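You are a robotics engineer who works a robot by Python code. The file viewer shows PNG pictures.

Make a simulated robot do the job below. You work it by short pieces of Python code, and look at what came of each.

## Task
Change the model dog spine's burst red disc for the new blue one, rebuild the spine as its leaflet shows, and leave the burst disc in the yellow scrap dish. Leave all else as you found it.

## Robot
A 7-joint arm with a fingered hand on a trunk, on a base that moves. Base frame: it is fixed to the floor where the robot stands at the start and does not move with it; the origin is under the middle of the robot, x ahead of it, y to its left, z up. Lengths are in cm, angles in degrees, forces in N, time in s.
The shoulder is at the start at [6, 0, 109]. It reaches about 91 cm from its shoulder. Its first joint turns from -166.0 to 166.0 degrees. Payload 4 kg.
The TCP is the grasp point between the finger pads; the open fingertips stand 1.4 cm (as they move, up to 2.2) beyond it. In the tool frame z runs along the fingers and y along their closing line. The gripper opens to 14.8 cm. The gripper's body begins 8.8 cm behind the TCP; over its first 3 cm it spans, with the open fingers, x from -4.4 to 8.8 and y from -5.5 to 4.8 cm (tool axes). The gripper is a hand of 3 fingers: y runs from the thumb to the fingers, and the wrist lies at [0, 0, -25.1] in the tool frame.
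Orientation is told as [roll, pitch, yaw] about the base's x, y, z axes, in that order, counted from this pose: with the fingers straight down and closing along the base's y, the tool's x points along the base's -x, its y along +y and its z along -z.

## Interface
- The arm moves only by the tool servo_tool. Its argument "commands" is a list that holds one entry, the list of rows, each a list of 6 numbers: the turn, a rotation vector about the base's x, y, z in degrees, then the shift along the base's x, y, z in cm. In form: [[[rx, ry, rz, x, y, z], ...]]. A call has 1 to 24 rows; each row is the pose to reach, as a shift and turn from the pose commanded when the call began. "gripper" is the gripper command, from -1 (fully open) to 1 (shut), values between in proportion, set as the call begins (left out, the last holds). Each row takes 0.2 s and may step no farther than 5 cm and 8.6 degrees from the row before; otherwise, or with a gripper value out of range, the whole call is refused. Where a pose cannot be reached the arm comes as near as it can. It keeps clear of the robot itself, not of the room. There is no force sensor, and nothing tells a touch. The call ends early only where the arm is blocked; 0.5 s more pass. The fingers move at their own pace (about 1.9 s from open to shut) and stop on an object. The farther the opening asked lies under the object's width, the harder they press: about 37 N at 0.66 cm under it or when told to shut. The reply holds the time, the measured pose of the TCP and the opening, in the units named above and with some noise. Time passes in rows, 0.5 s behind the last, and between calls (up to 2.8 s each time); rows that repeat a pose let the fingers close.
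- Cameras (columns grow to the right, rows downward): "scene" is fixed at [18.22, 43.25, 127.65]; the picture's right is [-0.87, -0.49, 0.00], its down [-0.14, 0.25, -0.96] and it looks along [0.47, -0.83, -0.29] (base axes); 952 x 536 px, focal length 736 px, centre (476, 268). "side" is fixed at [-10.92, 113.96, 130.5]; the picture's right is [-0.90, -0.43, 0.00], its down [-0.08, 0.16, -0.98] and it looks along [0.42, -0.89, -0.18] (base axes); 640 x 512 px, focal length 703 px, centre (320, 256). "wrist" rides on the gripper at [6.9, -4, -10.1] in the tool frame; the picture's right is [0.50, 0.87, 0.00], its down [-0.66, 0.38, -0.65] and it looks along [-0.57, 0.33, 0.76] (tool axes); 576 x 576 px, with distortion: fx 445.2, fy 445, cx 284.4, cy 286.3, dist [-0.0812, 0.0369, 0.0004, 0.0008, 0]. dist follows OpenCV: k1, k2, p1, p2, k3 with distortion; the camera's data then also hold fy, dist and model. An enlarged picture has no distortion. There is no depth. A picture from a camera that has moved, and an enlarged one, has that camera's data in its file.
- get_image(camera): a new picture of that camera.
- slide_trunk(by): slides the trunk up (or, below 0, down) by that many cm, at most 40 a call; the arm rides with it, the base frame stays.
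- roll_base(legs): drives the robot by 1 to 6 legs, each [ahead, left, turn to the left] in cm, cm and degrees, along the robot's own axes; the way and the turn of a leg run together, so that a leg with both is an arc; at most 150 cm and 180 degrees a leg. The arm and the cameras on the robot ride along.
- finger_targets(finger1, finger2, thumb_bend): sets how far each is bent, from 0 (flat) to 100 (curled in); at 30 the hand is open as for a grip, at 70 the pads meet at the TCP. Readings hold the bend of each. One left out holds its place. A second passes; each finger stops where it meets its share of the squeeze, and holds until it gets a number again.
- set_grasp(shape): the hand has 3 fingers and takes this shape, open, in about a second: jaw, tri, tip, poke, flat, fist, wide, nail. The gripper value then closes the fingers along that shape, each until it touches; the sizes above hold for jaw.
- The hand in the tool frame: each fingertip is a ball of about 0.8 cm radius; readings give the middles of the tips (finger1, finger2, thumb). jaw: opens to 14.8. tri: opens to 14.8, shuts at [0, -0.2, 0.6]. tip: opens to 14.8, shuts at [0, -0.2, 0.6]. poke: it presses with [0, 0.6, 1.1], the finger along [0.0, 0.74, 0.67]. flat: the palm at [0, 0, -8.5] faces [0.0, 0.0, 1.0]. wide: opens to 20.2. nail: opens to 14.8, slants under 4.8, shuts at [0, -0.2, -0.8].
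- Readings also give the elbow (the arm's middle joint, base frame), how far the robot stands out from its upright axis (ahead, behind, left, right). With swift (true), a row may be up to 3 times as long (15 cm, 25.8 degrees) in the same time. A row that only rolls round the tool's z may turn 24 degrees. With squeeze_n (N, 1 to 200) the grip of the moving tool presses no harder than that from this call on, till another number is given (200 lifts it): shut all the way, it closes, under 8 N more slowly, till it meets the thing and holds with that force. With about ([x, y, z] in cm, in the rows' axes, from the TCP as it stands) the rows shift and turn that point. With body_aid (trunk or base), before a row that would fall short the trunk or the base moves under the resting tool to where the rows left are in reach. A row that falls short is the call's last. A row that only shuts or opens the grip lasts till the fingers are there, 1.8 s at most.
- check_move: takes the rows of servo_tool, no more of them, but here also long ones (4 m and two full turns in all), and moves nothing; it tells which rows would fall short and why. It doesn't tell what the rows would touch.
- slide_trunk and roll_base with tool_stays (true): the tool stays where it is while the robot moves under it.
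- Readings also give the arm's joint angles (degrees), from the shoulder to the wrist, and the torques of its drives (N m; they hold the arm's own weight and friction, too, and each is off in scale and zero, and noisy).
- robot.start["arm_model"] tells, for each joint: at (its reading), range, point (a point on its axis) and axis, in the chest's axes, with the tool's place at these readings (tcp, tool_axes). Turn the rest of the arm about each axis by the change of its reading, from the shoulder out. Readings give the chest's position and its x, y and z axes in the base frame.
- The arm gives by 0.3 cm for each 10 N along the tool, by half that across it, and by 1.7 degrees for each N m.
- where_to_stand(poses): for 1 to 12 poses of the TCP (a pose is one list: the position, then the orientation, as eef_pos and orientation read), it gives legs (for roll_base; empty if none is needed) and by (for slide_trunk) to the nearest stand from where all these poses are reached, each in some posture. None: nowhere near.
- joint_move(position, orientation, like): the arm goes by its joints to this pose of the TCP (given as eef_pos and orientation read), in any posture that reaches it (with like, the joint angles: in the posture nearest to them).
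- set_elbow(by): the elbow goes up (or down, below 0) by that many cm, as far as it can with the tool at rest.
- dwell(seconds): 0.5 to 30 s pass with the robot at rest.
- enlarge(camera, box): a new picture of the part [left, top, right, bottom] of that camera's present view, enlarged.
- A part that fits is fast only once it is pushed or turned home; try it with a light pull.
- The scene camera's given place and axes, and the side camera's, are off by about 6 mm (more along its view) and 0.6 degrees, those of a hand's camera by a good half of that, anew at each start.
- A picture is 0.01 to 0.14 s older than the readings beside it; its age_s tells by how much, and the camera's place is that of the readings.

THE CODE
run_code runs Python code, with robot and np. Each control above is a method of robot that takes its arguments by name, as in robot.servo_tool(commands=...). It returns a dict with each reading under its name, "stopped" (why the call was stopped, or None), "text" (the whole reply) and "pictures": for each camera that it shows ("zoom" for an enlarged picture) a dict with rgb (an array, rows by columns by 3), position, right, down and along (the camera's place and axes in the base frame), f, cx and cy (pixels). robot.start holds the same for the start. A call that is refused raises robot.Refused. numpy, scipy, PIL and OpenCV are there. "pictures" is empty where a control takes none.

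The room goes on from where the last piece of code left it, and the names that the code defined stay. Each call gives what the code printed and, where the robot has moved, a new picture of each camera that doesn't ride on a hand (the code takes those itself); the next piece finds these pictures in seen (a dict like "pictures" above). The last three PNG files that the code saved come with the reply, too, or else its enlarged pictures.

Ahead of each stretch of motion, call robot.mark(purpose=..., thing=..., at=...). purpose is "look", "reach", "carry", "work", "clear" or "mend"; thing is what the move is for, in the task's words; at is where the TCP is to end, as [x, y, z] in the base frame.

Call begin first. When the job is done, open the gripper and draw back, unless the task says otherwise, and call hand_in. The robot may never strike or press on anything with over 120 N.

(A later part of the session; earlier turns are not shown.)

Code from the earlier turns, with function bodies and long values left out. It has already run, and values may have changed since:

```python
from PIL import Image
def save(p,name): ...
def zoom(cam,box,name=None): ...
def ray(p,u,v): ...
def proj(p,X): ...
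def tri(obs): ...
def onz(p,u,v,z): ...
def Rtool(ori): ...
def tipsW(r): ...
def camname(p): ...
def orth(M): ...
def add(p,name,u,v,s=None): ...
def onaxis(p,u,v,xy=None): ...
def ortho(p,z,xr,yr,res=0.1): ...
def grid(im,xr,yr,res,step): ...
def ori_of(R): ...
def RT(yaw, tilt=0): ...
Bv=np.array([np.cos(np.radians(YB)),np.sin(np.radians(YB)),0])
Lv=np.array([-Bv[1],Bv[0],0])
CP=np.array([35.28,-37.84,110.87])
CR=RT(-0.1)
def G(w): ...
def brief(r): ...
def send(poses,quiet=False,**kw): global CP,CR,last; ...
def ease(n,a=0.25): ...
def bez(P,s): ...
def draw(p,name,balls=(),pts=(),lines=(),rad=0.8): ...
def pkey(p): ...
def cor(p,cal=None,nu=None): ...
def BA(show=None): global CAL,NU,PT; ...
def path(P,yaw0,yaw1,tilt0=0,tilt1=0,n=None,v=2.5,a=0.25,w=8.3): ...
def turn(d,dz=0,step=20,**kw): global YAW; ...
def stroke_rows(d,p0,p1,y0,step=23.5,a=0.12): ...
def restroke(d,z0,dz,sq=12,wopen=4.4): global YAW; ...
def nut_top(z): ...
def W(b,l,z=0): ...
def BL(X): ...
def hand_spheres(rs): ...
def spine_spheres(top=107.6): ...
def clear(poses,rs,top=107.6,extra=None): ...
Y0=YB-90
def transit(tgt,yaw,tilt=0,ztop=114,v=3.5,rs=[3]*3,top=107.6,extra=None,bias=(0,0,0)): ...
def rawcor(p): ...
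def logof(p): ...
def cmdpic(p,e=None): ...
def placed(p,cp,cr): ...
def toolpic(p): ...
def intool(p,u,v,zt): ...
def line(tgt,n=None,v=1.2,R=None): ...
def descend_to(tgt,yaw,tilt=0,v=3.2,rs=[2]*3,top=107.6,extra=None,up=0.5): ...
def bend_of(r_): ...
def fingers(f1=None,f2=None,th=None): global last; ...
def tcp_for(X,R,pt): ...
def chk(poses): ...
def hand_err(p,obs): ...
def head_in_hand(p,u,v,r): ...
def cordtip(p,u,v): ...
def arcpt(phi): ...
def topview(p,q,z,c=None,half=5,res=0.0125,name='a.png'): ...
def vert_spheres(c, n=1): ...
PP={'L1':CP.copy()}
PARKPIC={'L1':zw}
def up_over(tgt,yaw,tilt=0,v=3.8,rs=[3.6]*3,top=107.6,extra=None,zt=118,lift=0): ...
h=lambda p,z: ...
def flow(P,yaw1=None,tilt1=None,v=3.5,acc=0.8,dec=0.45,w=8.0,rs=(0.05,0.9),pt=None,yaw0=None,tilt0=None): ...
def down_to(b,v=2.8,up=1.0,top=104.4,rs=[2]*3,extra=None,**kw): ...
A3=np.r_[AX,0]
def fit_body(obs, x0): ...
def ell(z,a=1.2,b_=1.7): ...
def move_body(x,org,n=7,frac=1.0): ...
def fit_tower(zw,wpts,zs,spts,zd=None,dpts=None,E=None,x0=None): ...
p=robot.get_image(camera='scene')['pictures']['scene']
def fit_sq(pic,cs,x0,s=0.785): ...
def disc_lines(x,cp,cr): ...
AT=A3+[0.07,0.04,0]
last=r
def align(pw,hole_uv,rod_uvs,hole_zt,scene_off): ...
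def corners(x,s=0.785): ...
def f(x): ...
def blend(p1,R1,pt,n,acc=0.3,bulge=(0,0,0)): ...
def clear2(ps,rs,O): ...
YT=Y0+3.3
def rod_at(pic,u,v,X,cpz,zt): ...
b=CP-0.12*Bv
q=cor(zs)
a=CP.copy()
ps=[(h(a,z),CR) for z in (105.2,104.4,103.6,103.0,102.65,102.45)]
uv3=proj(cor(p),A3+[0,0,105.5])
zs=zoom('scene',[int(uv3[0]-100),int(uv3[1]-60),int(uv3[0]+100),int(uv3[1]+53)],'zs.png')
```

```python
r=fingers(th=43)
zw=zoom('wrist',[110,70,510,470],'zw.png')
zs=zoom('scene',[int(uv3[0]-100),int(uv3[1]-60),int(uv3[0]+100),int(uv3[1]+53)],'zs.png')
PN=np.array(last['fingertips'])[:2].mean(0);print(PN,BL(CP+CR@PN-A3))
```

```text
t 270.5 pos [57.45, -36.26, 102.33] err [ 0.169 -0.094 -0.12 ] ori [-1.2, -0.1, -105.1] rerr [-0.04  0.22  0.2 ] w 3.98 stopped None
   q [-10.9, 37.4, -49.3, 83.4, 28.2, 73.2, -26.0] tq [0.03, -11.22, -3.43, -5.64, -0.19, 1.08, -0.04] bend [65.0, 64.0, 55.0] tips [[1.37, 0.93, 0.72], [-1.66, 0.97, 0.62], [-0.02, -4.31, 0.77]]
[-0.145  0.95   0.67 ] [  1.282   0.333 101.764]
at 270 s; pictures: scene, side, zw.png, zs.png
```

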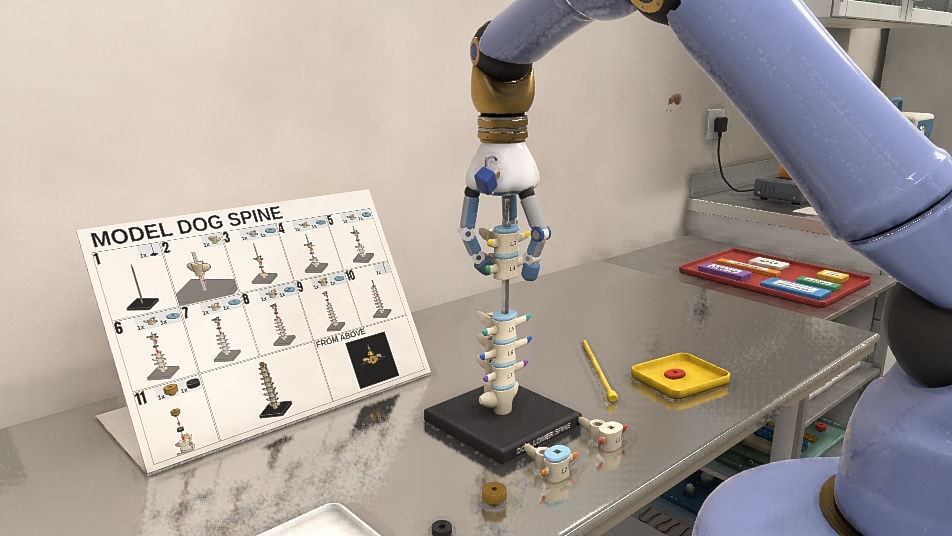

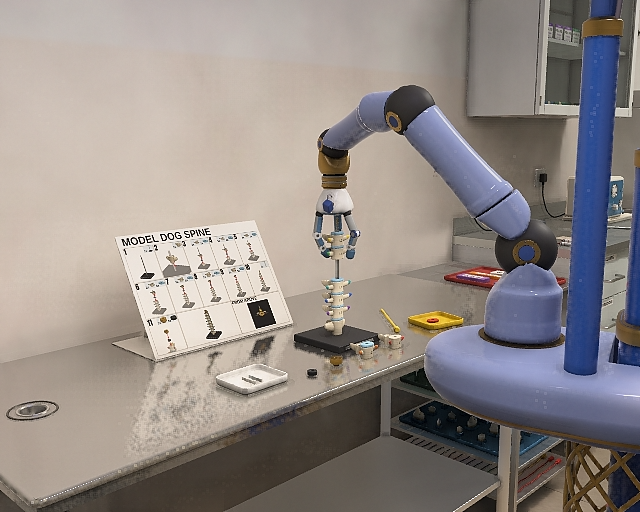

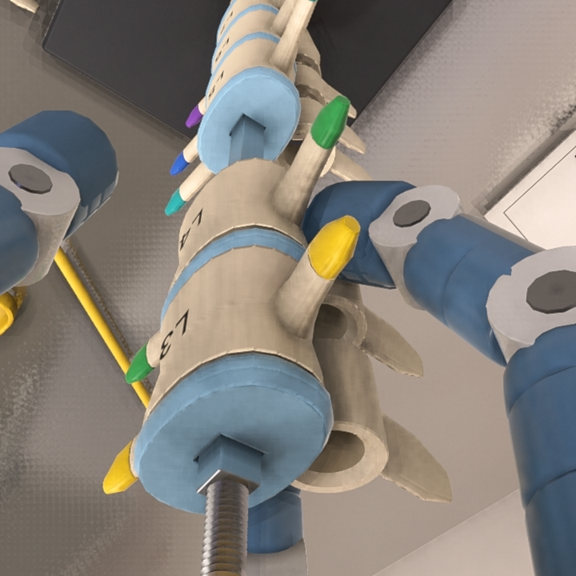

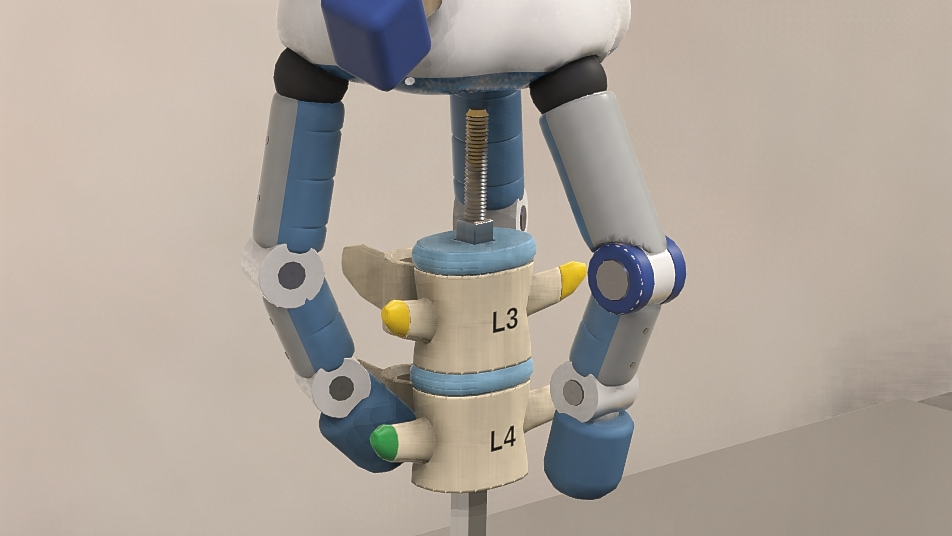

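```python
a=CP+CR@PN;b=W(BL(A3)[0]+1.44,BL(A3)[1]+0.27,96.9)
Ts=[3,10,17,24,30,33,34,34,34,34,34];dz=[0,0,0,0.05,0.25,0.8,1.8,2.9,3.9,4.55,a[2]-b[2]];sx=[0.5,0.8,1,1,1,1,1,1,1,1,1]
ps=[]
for T_,d_,s_ in zip(Ts,dz,sx):
    R=RT(YT,T_);ps.append((h(a+(b-a)*s_,a[2]-d_)-R@PN,R))
for pp,R in ps: print((R.T@(AT+[0,0,110.22]-pp-[0,-0.3,-0.05])).round(1),end=' ')
chk(ps)
r=send(ps[:6]);TILT=33
zw=zoom('wrist',[110,70,510,470],'zw.png')
zs=zoom('scene',[int(uv3[0]-100),int(uv3[1]-50),int(uv3[0]+100),int(uv3[1]+63)],'zs.png')
```

```text
[-0.  -0.  -7.9] [ 0.  1. -8.] [ 0.   2.  -7.9] [ 0.   3.1 -7.7] [ 0.   4.1 -7.7] [ 0.   4.8 -7.9] [ 0.   5.5 -8.7] [ 0.   6.1 -9.6] [  0.    6.7 -10.4] [  0.   7. -11.] [  0.    7.2 -11.2] every row is in reach
fingertips at the last pose, as now bent (base frame): [[58.8, -35.4, 96.9], [57.9, -38.2, 96.8], [54.2, -35.5, 93.8]]
t 272.0 pos [57.39, -36.4, 101.07] err [ 0.194 -0.183  0.062] ori [32.8, 0.0, -105.1] rerr [0.05 0.19 0.2 ] w 3.92 stopped None
   q [-13.4, 15.1, -41.3, 120.4, 45.5, 20.8, -48.2] tq [0.68, -7.26, -1.64, -6.04, 0.07, -0.36, 0.0] bend [65.0, 64.0, 54.0] tips [[1.29, 0.95, 0.69], [-1.64, 0.74, 0.7], [-0.02, -4.31, 0.77]]
at 272 s; pictures: scene, side, zw.png, zs.png
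```

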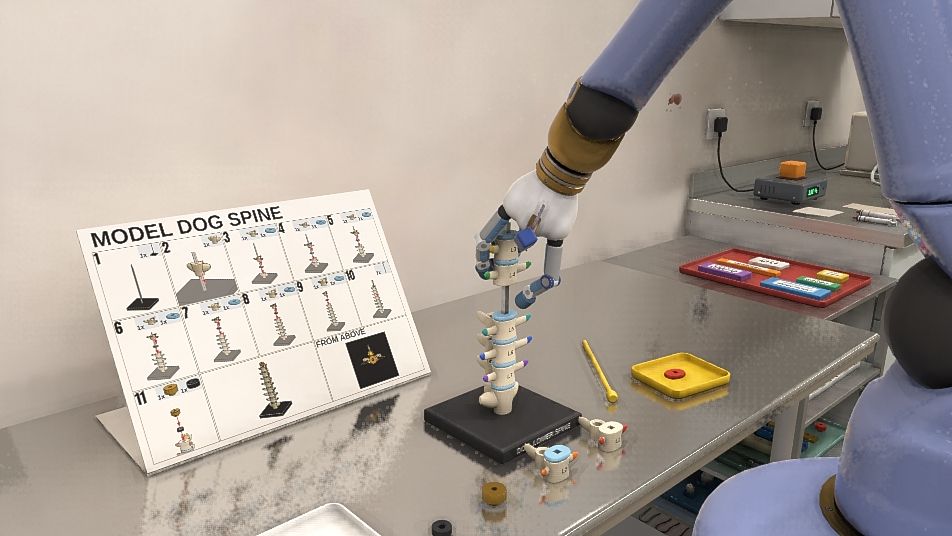

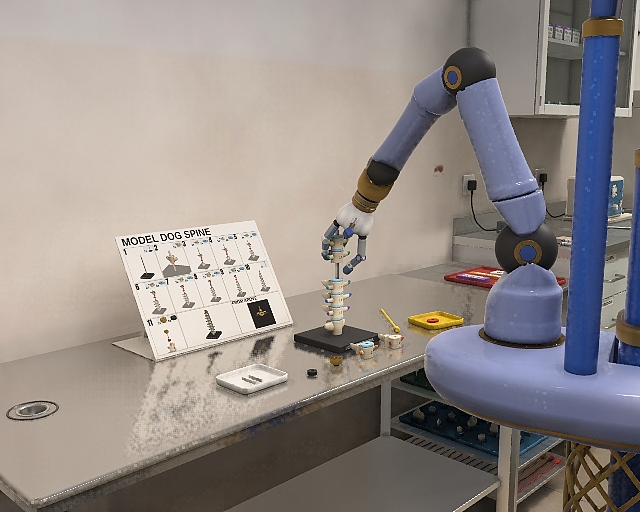

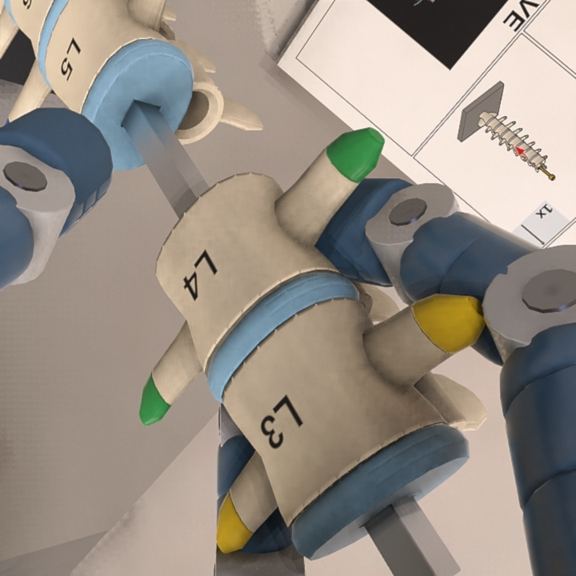

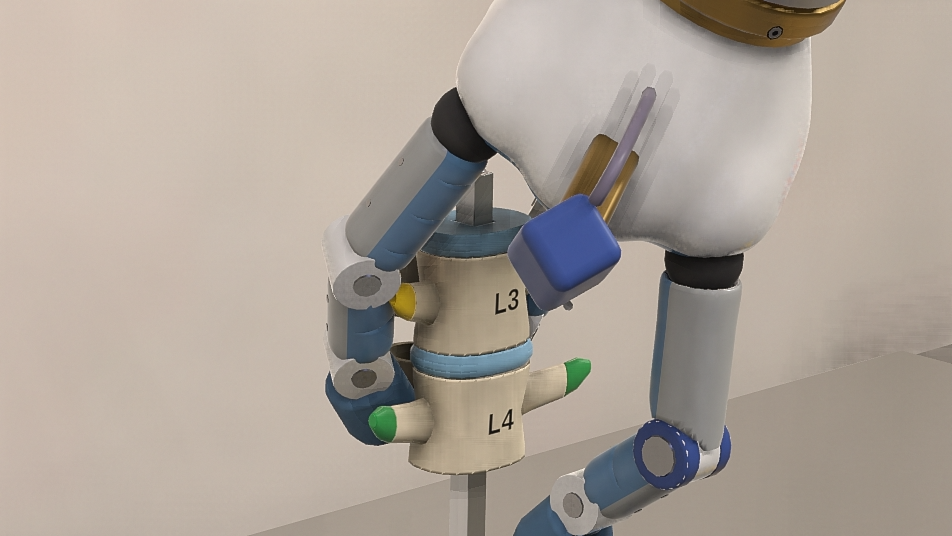

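```python
r=send(ps[6:]);TILT=34
zw=zoom('wrist',[110,70,510,470],'zw.png')
uv3=proj(cor(p),A3+[0,0,97.5])
zs=zoom('scene',[int(uv3[0]-85),int(uv3[1]-50),int(uv3[0]+85),int(uv3[1]+46)],'zs.png')
```

```text
t 273.2 pos [57.32, -36.35, 96.93] err [ 0.125 -0.134  0.006] ori [33.8, -0.2, -105.1] rerr [-0.14  0.25  0.2 ] w 4.01 stopped None
   q [-0.6, 17.8, -27.1, 124.0, 64.2, 13.6, -67.8] tq [0.42, -7.35, -1.04, -3.38, -0.04, 0.34, -0.02] bend [65.0, 64.0, 54.0] tips [[1.35, 0.99, 0.69], [-1.59, 0.87, 0.73], [-0.02, -4.31, 0.77]]
at 273 s; pictures: scene, side, zw.png, zs.png
```

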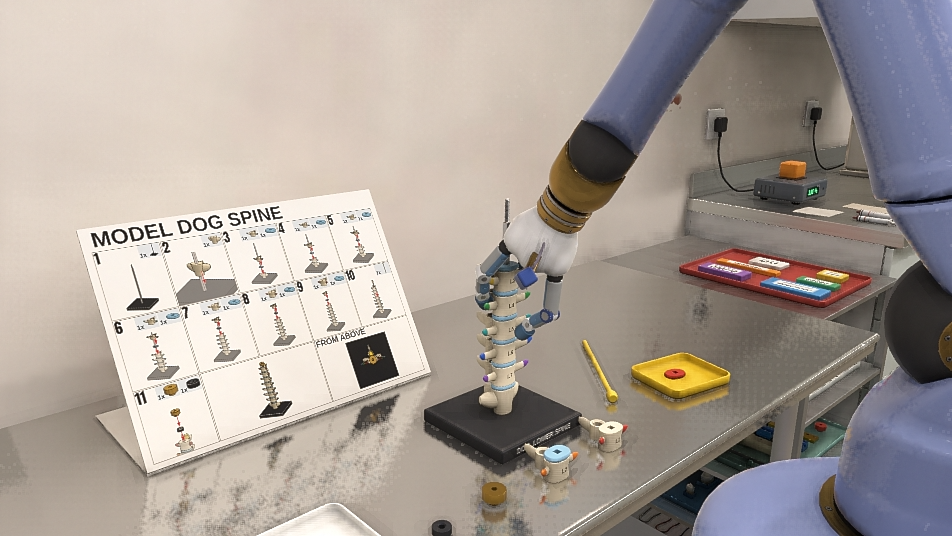

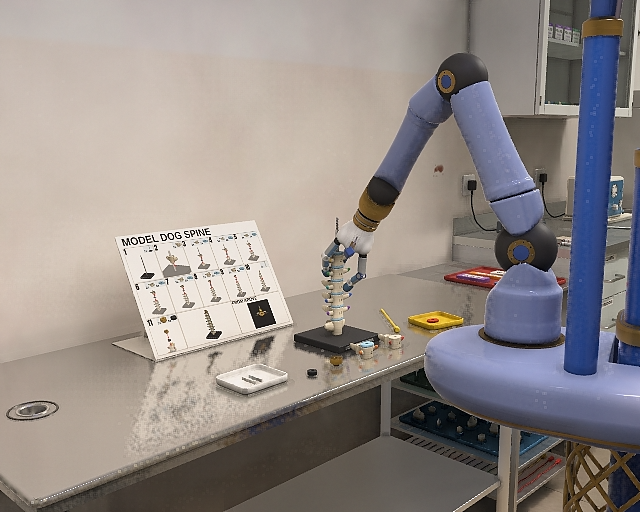

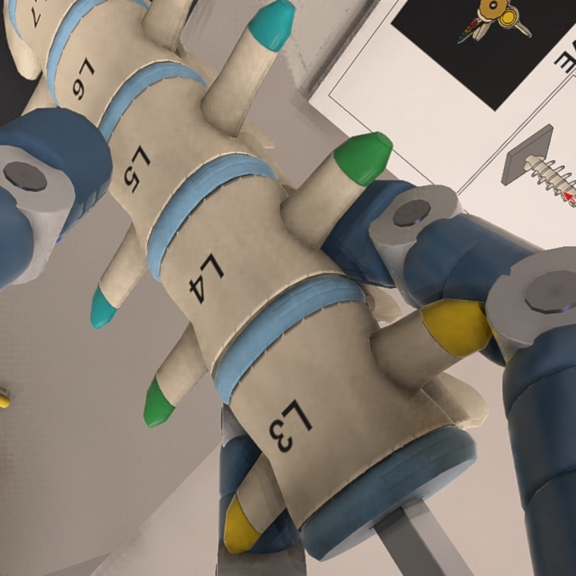

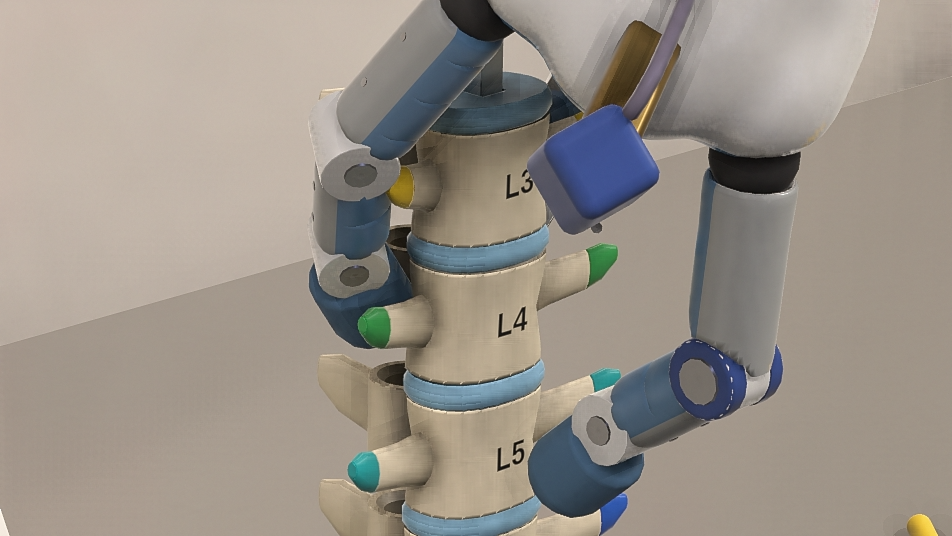

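```python
L2P=np.array(PP['L2'],float);print(L2P)
a=CP.copy();b=L2P+[0,0,0.15]
P=[a,h(a,101),h(a,105.5),h(a-3*Bv,107.5),W(50,-15.5,108),W(50.5,-13,96),h(b,89),h(b,85),b]
ps=flow(P,yaw1=Y0,tilt1=0,v=3.4,acc=0.6,dec=0.35,rs=(0.35,0.8))
clear(ps,[4.2]*3,101.8)
for pp,R in ps: print(np.round(BL(pp)-np.r_[BL(AT)[:2],0],1),np.round(ori_of(R)[0]),end=' | ')
chk(ps)
```

```text
[ 45.741 -28.055  81.68 ]
clear spine [0.4 0.4 0.6 1.5 1.7 3.5 5.2 6.4 7.5 7.9 7.9 7.6 7.4 7.3 7.1 7.2 7.2 7.2] min over table 0.33
[ 0.2  0.3 97.5] 34.0 | [ 0.2  0.3 98.7] 34.0 | [ -0.    0.3 100.4] 34.0 | [ -0.9   0.3 102.6] 34.0 | [ -3.2   0.5 104.2] 34.0 | [ -6.5   0.9 104.2] 34.0 | [ -9.3   1.5 102.6] 30.0 | [-11.3   2.1 100. ] 24.0 | [-12.6   2.7  97.1] 16.0 | [-13.3   3.3  94.1] 9.0 | [-13.5   3.7  91.4] 3.0 | [-13.5   4.   89.1] 0.0 | [-13.4   4.2  87. ] 0.0 | [-13.3   4.3  85.3] 0.0 | [-13.3   4.3  83.9] 0.0 | [-13.2   4.4  82.9] 0.0 | [-13.2   4.4  82.2] 0.0 | [-13.2   4.4  81.8] 0.0 | every row is in reach
fingertips at the last pose, as now bent (base frame): [[47.2, -27.2, 81.1], [46.1, -29.9, 81.1], [41.7, -26.8, 81.0]]
at 273 s; pictures: scene, side
```

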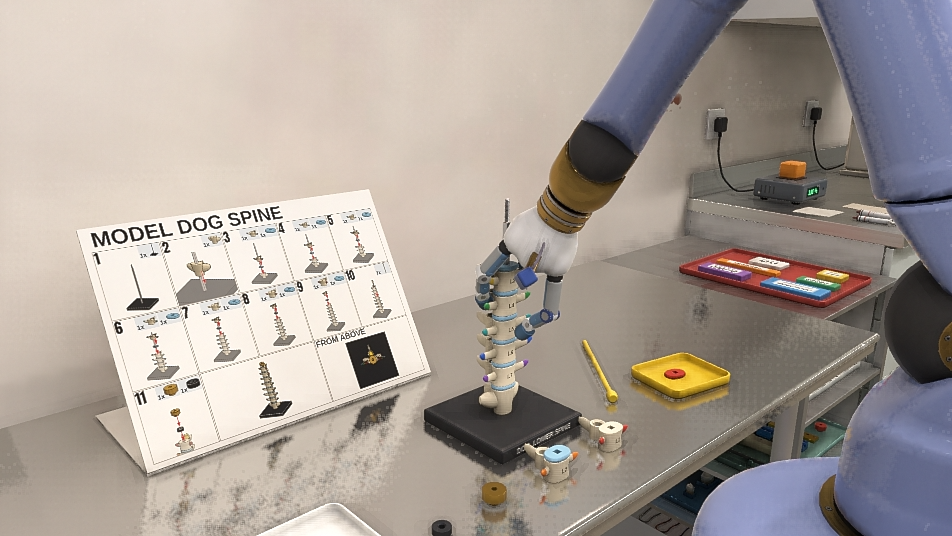

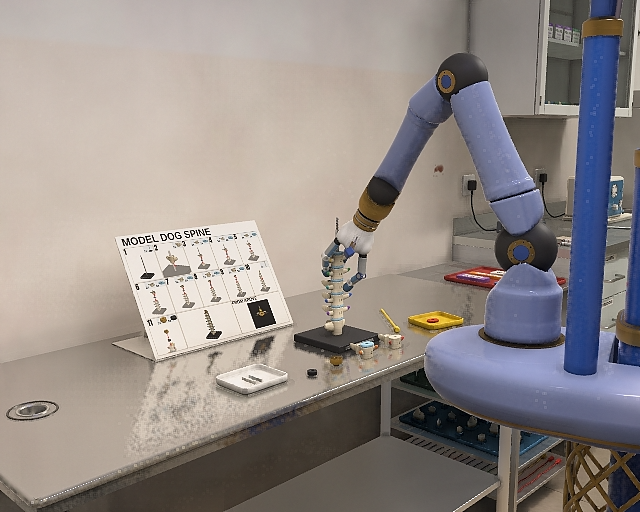

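```python
robot.mark(purpose='clear',thing='vertebrae L4 and L3 with their discs',at=[float(x) for x in np.round(ps[4][0],2)])
r=send([(CP,CR)],gripper=G(6.5))
ok=min(abs(t[0]) for t in r['fingertips'][:2])>2.8
if ok:
    robot.mark(purpose='reach',thing='vertebra L2 with its disc',at=[float(x) for x in np.round(L2P,2)])
    r=send(ps);YAW=Y0;TILT=0
zw=zoom('wrist',[150,110,430,390],'zw.png')
Image.fromarray(PARKPIC['L2']['rgb']).save('a.png')
zs=zoom('scene',[int(uv3[0]-85),int(uv3[1]-50),int(uv3[0]+85),int(uv3[1]+46)],'zs.png')
```

```text
t 274.7 pos [57.15, -36.25, 97.13] err [-0.045 -0.034  0.206] ori [33.8, -0.1, -105.1] rerr [-0.04  0.22  0.2 ] w 7.03 stopped None
   q [-0.3, 17.5, -26.7, 124.2, 64.8, 13.4, -68.4] tq [0.07, -8.02, -1.17, -6.24, 0.19, -0.25, -0.04] bend [52.0, 52.0, 50.0] tips [[3.51, 2.04, 0.62], [-3.51, 2.01, 0.64], [-0.01, -4.55, 0.63]]
t 278.7 pos [45.72, -28.23, 81.86] err [-0.021 -0.175  0.03 ] ori [0.0, 0.0, -108.6] rerr [0. 0. 0.] w 6.52 stopped None
   q [-9.0, 36.1, -28.7, 125.4, 38.1, 27.3, -31.1] tq [0.31, -9.9, -1.96, -3.41, 0.08, 0.02, -0.08] bend [52.0, 53.0, 52.0] tips [[3.51, 2.04, 0.62], [-3.51, 2.01, 0.64], [0.02, -4.08, 0.61]]
at 279 s; pictures: scene, side, zw.png, a.png, zs.png
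```

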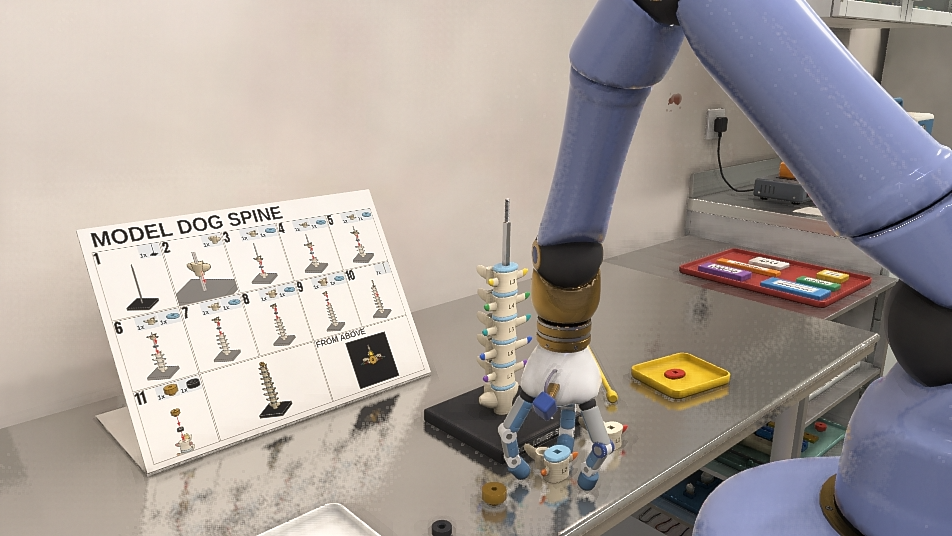

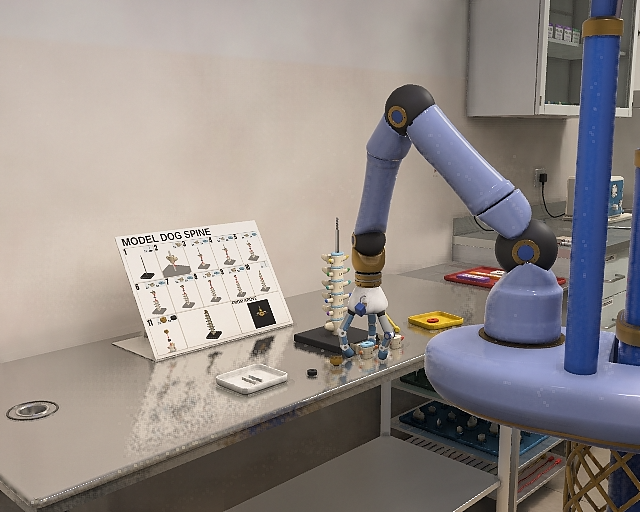

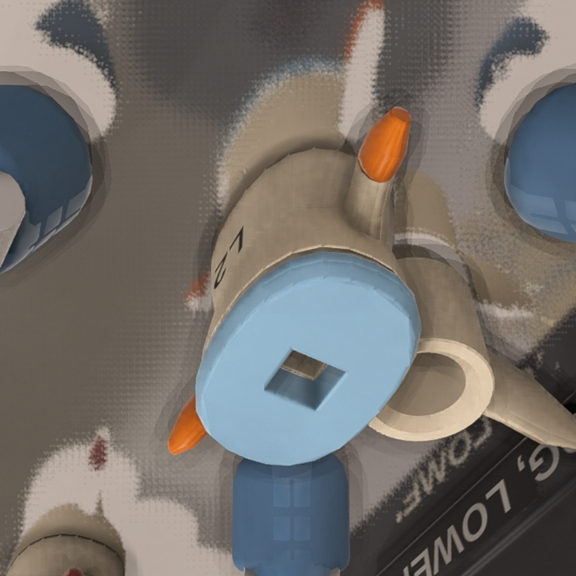

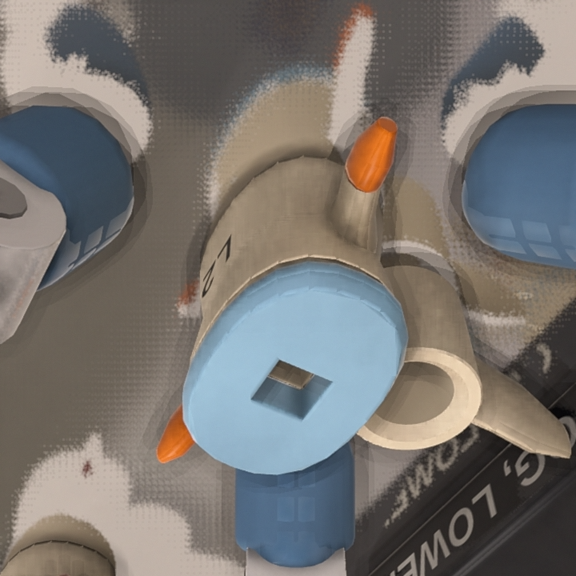

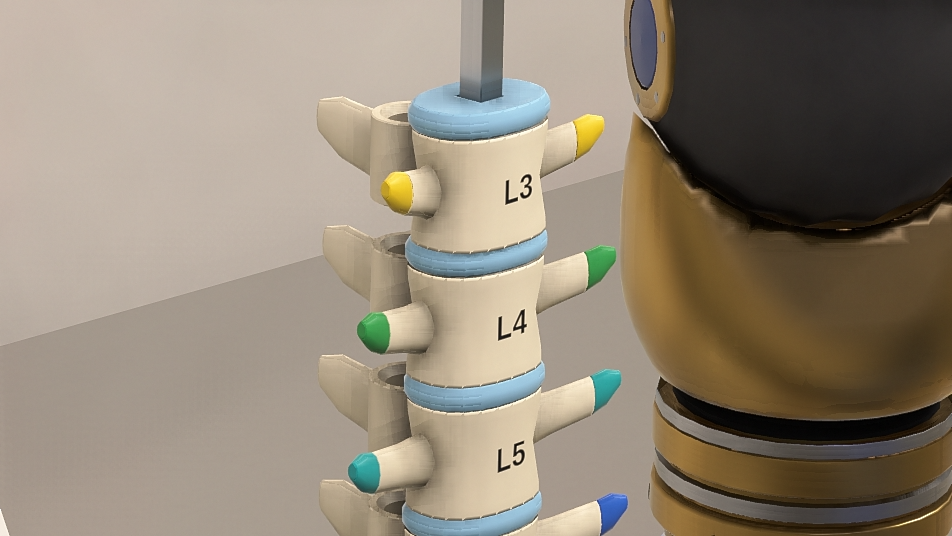

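```python
x2=fit_sq(zw,[(292,348),(346,372),(317,410),(264,388)],[0,0,-1.3,0,0,0])
H=intool(zw,304.7,379.5,-1.33);H0=intool(PARKPIC['L2'],291.5,389.5,-1.43);print(H,H0)
tg=CP+CR@np.array([H[0]*0.9,H[1]*0.9,0.06])
r=send([(tg,CR)])
r=send([(CP,CR)],gripper=1,squeeze_n=10)
zw=zoom('wrist',[150,110,430,390],'zw.png')
```

```text
[ 0.2   0.06 -1.24 -3.35  1.73 -2.98] 0.2
[ 0.275  0.01  -1.33 ] [ 0.119 -0.095 -1.43 ]
t 279.3 pos [46.0, -28.01, 81.77] err [ 0.172 -0.187 -0.   ] ori [0.0, 0.0, -108.8] rerr [ 0.   0.  -0.2] w 6.52 stopped None
   q [-9.5, 36.2, -28.7, 125.1, 38.1, 27.4, -30.6] tq [0.02, -9.23, -2.03, -3.8, 0.0, 0.15, -0.03] bend [52.0, 53.0, 52.0] tips [[3.51, 2.04, 0.62], [-3.51, 2.01, 0.64], [0.02, -4.08, 0.61]]
t 281.2 pos [46.0, -28.02, 81.76] err [ 0.172 -0.197 -0.01 ] ori [0.0, -0.1, -108.7] rerr [-0.09  0.03 -0.1 ] w 2.44 stopped None
   q [-9.5, 36.2, -28.7, 125.2, 38.2, 27.3, -30.6] tq [0.34, -9.19, -1.77, -3.55, 0.08, -0.03, -0.07] bend [63.0, 64.0, 63.0] tips [[1.83, 1.11, 0.59], [-1.6, 0.87, 0.64], [-0.01, -2.07, 0.61]]
at 281 s; pictures: scene, side, zw.png
```

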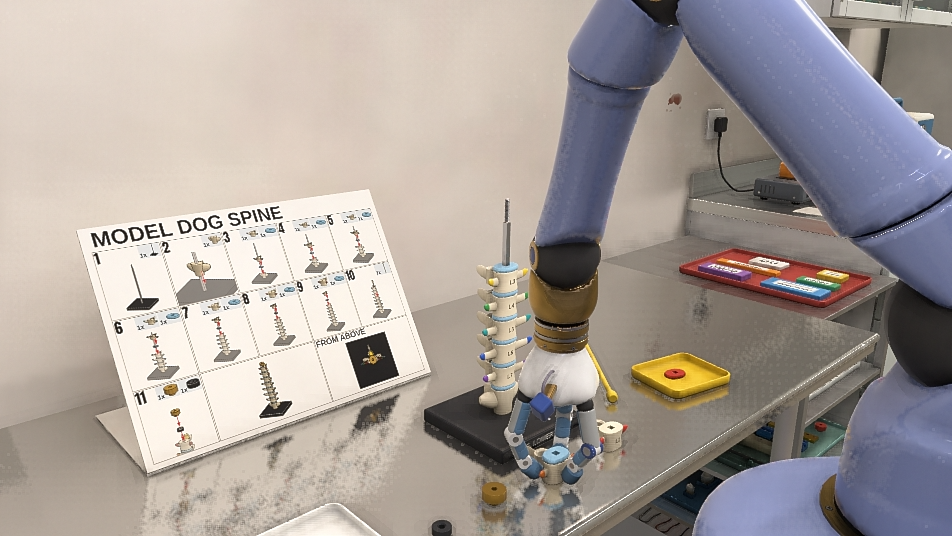

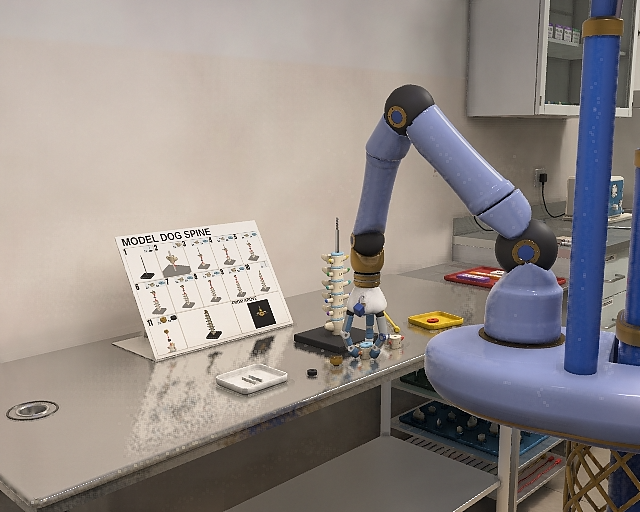

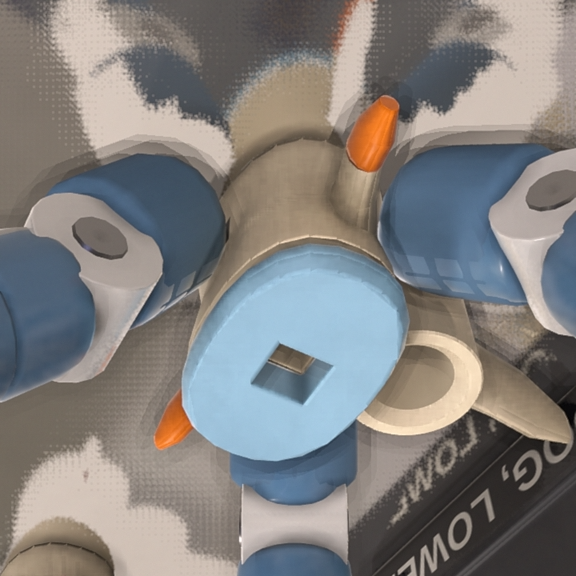

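```python
x2=fit_sq(zw,[(279,342),(334,366),(305,405),(250,383)],[0,0,-1.3,0,0,0])
H=intool(zw,292,374.5,-1.42);print(H)
BOT=np.array([H[0],H[1],1.8]);Y2=Y0-1.5;R2=RT(Y2,0)
EU=np.array([0.04,-0.31,0.0])
b=tcp_for(AT+[0,0,110.22+0.7],R2,BOT)-EU;print(b)
a=CP.copy()
P=[a,h(a,90),h(a,104),h(a+(b-a)*0.15,116),h(a+(b-a)*0.9,118),h(b,116.5),h(b,114.5),b]
ps=flow(P,yaw1=Y2,tilt1=0,v=3.4,acc=0.5,dec=0.3)
clear(ps,[2,2,2],101.8,vert_spheres(np.array([0.2,-0.2,0.5])))
robot.mark(purpose='carry',thing='vertebra L2 with its disc',at=[float(x) for x in np.round(h(b,103.6),2)])
r=send(ps);YAW=Y2
zw=zoom('wrist',[150,110,430,390],'zw.png')
uv3=proj(cor(p),A3+[0,0,111.5])
zs=zoom('scene',[int(uv3[0]-70),int(uv3[1]-40),int(uv3[0]+70),int(uv3[1]+39)],'zs.png')
zr=zoom('wrist',[230,130,350,250],'zr.png')
```

```text
[ 0.32 -0.21 -1.41 -2.05  1.79 -2.65] 0.49
[ 0.336 -0.215 -1.42 ]
[ 56.944 -36.499 112.72 ]
clear spine [7.2 7.1 7.1 7.1 7.2 7.1 6.9 6.5 6.  6.6 5.5 4.3 3.7 3.7 3.6 3.5 2.9 2.  1.1 0.5 0.1] min over table -0.09
t 285.9 pos [57.05, -36.58, 112.62] err [ 0.106 -0.081 -0.1  ] ori [-0.1, -0.2, -110.2] rerr [-0.15  0.16 -0.1 ] w 2.29 stopped None
   q [-7.7, 31.3, -47.4, 71.5, 22.3, 86.3, -16.6] tq [-0.23, -10.71, -2.79, -6.58, -0.02, 0.01, -0.05] bend [63.0, 65.0, 64.0] tips [[1.81, 1.07, 0.5], [-1.54, 0.81, 0.58], [-0.01, -2.07, 0.61]]
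at 286 s; pictures: scene, side, zw.png, zs.png, zr.png
```

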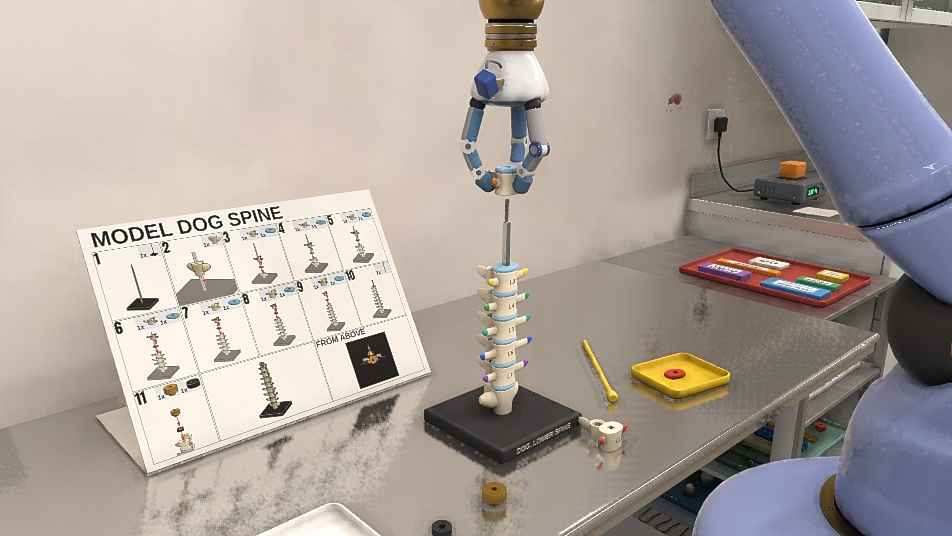

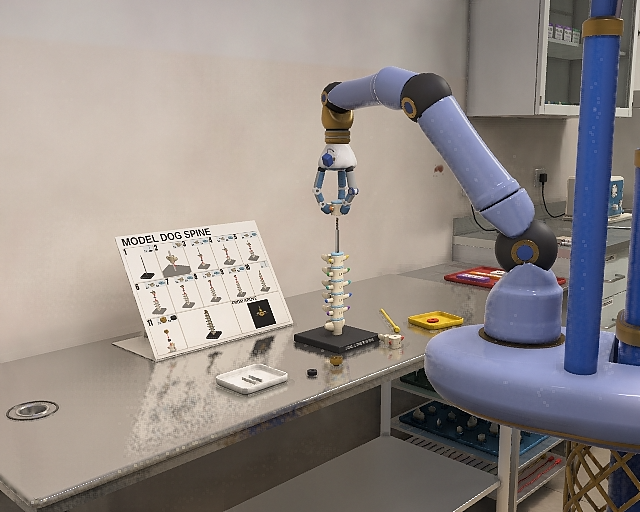

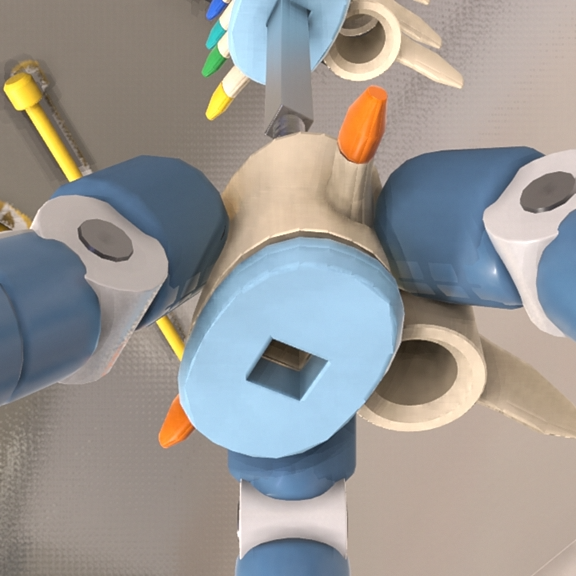

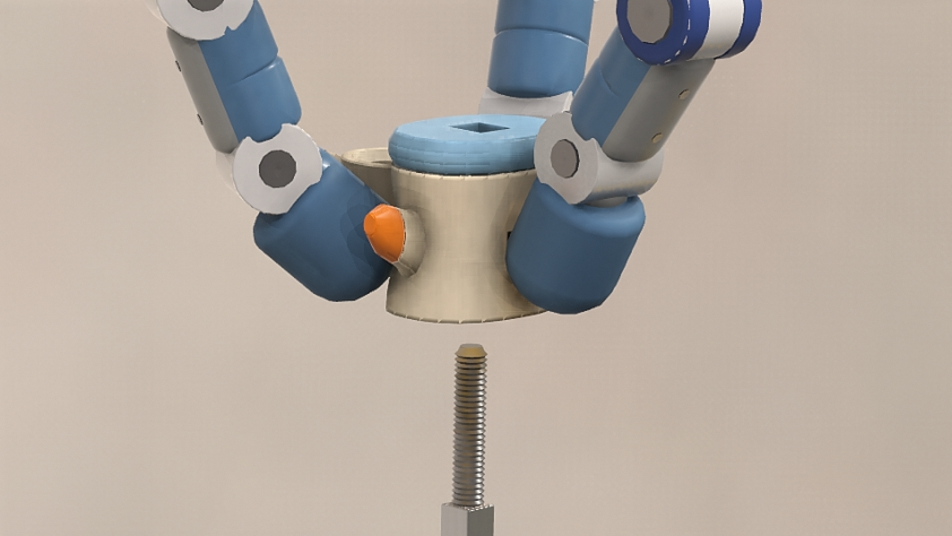

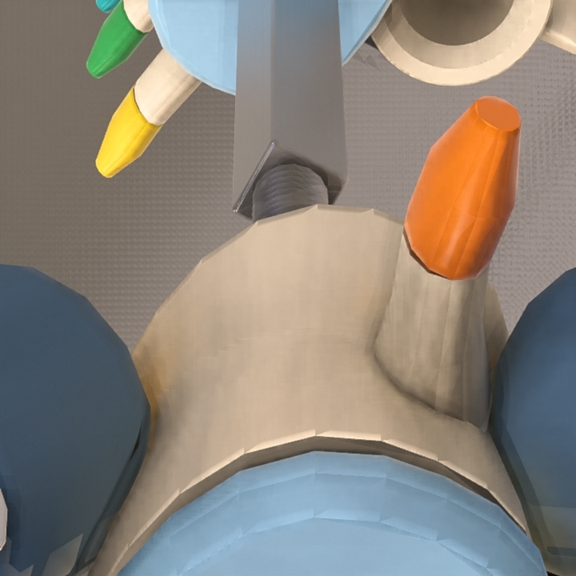

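```python
x2=fit_sq(zw,[(272,337),(329,361),(300,401),(245,379)],[0,0,-1.3,0,0,0])
wl=intool(zw,377,92,-0.17);wr=intool(zw,165,443,-0.17);print(wl,wr,'wing yaw',np.degrees(np.arctan2(*(wl-wr)[1::-1])),(wl+wr)/2)
S=intool(zr,289.5,193.5,CP[2]-0.02-107.28);print('rod',S)
C=np.array([intool(zr,u,v,5.4) for u,v in[(232,209),(274,141),(347,178)]]);d=np.diff(C,axis=0);print(np.degrees(np.arctan2(d[:,1],d[:,0])),np.linalg.norm(d,axis=1))
e=AT-(CP+CR@S);e[2]=-0.02;print(e)
topview(zr,placed(zr,CP+e,CR),CP[2]-0.02-1.8,c=BL(AT)[:2],half=2,res=0.007,name='b.png')
```

```text
[ 0.38 -0.32 -1.44 -2.77  1.77 -3.71] 0.08
[ 3.558 -0.984 -0.17 ] [-2.827 -0.625 -0.17 ] wing yaw -3.222137584405722 [ 0.366 -0.805 -0.17 ]
rod [ 0.338 -0.222  5.42 ]
[ 0.18  88.191] [0.655 0.646]
[ 0.045 -0.314 -0.02 ]
at 286 s; pictures: b.png
```

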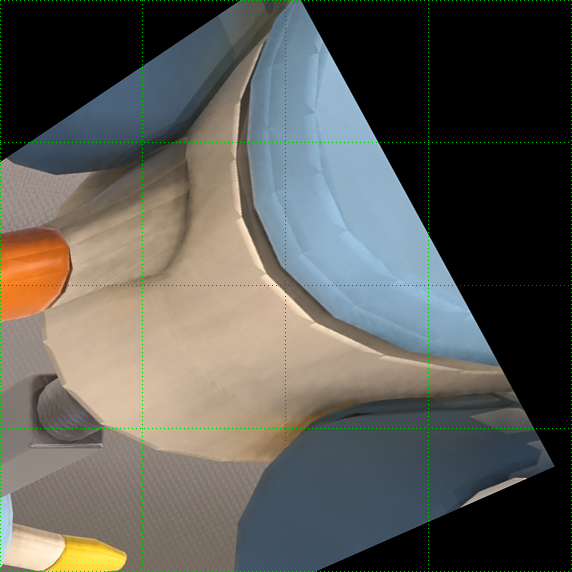

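```python
BOT=np.array([0.365,-0.31,1.8]);Y2=YAW-2.3;R2=RT(Y2,0)
c=CP+CR@np.array([0.338,-0.235,1.8])   # rod, commanded frame
ps=[(h(c,c[2]-d)-R2@BOT,R2) for d in (0.25,0.8,1.5,2.3,3.0,3.45,3.8,4.15,4.6)]
r=send(ps);YAW=Y2
zw=zoom('wrist',[150,110,430,390],'zw.png')
uv3=proj(cor(p),A3+[0,0,107])
zs=zoom('scene',[int(uv3[0]-70),int(uv3[1]-40),int(uv3[0]+70),int(uv3[1]+39)],'zs.png')
```

```text
t 288.2 pos [57.11, -36.64, 108.18] err [ 0.123 -0.084  0.06 ] ori [0.0, -0.3, -112.2] rerr [-0.28  0.11  0.2 ] w 2.3 stopped None
   q [-9.5, 33.0, -48.4, 78.3, 24.3, 79.3, -16.6] tq [-0.06, -10.71, -2.94, -6.94, -0.01, 0.09, 0.0] bend [63.0, 65.0, 64.0] tips [[1.81, 1.07, 0.5], [-1.54, 0.81, 0.58], [-0.01, -2.07, 0.61]]
at 288 s; pictures: scene, side, zw.png, zs.png
```

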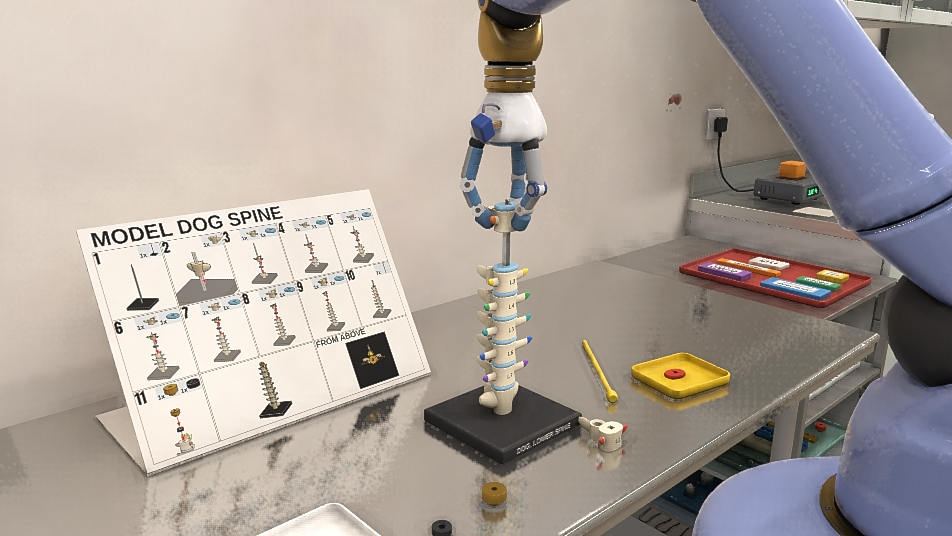

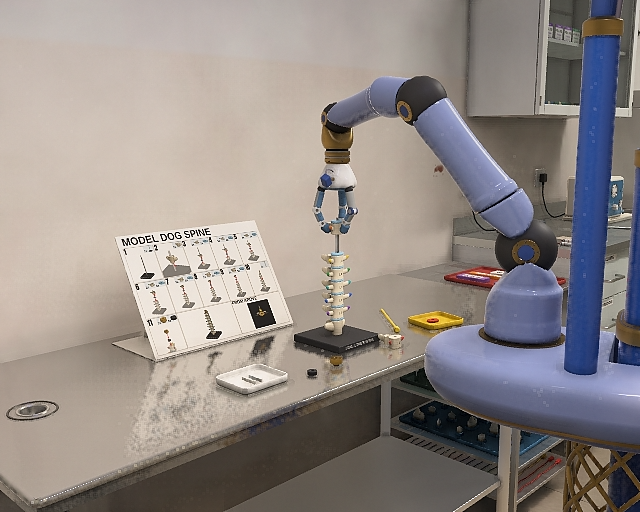

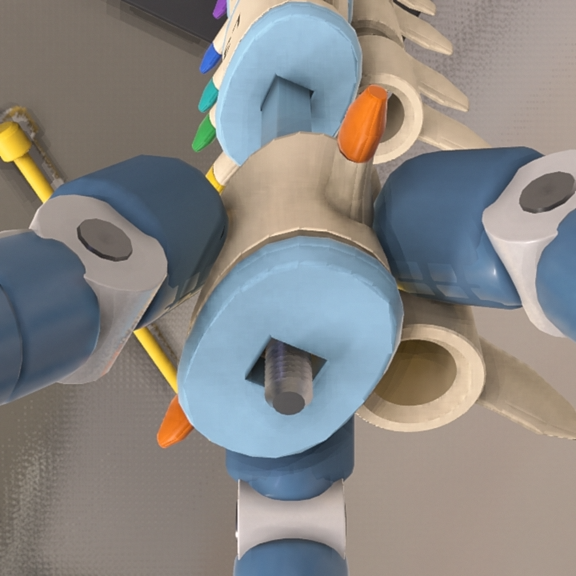

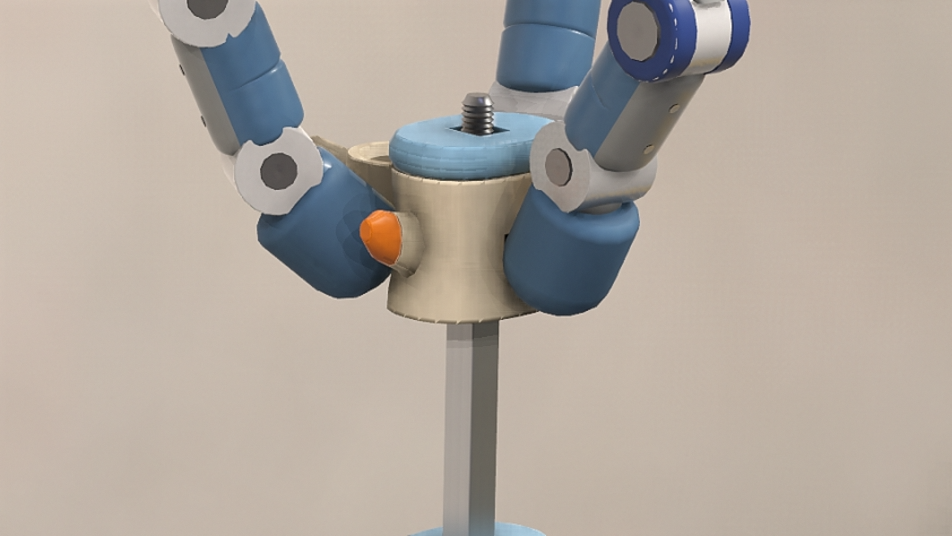

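```python
a=CP.copy()
ps=[(h(a,z),CR) for z in (107.6,106.8,106.1,105.5,104.8,104.15,103.8,103.62)]
r=send(ps)
zw=zoom('wrist',[150,110,430,390],'zw.png')
uv3=proj(cor(p),A3+[0,0,103.5])
zs=zoom('scene',[int(uv3[0]-70),int(uv3[1]-40),int(uv3[0]+70),int(uv3[1]+39)],'zs.png')
```

```text
t 290.2 pos [56.99, -36.8, 103.62] err [ 0.003 -0.244  0.   ] ori [0.0, -0.3, -112.2] rerr [-0.28  0.11  0.2 ] w 2.3 stopped None
   q [-9.5, 34.6, -46.8, 84.0, 25.4, 72.5, -17.9] tq [-0.08, -10.63, -3.1, -6.14, -0.09, 0.44, 0.04] bend [63.0, 65.0, 64.0] tips [[1.91, 1.02, 0.55], [-1.54, 0.81, 0.58], [-0.01, -2.07, 0.61]]
at 290 s; pictures: scene, side, zw.png, zs.png
```

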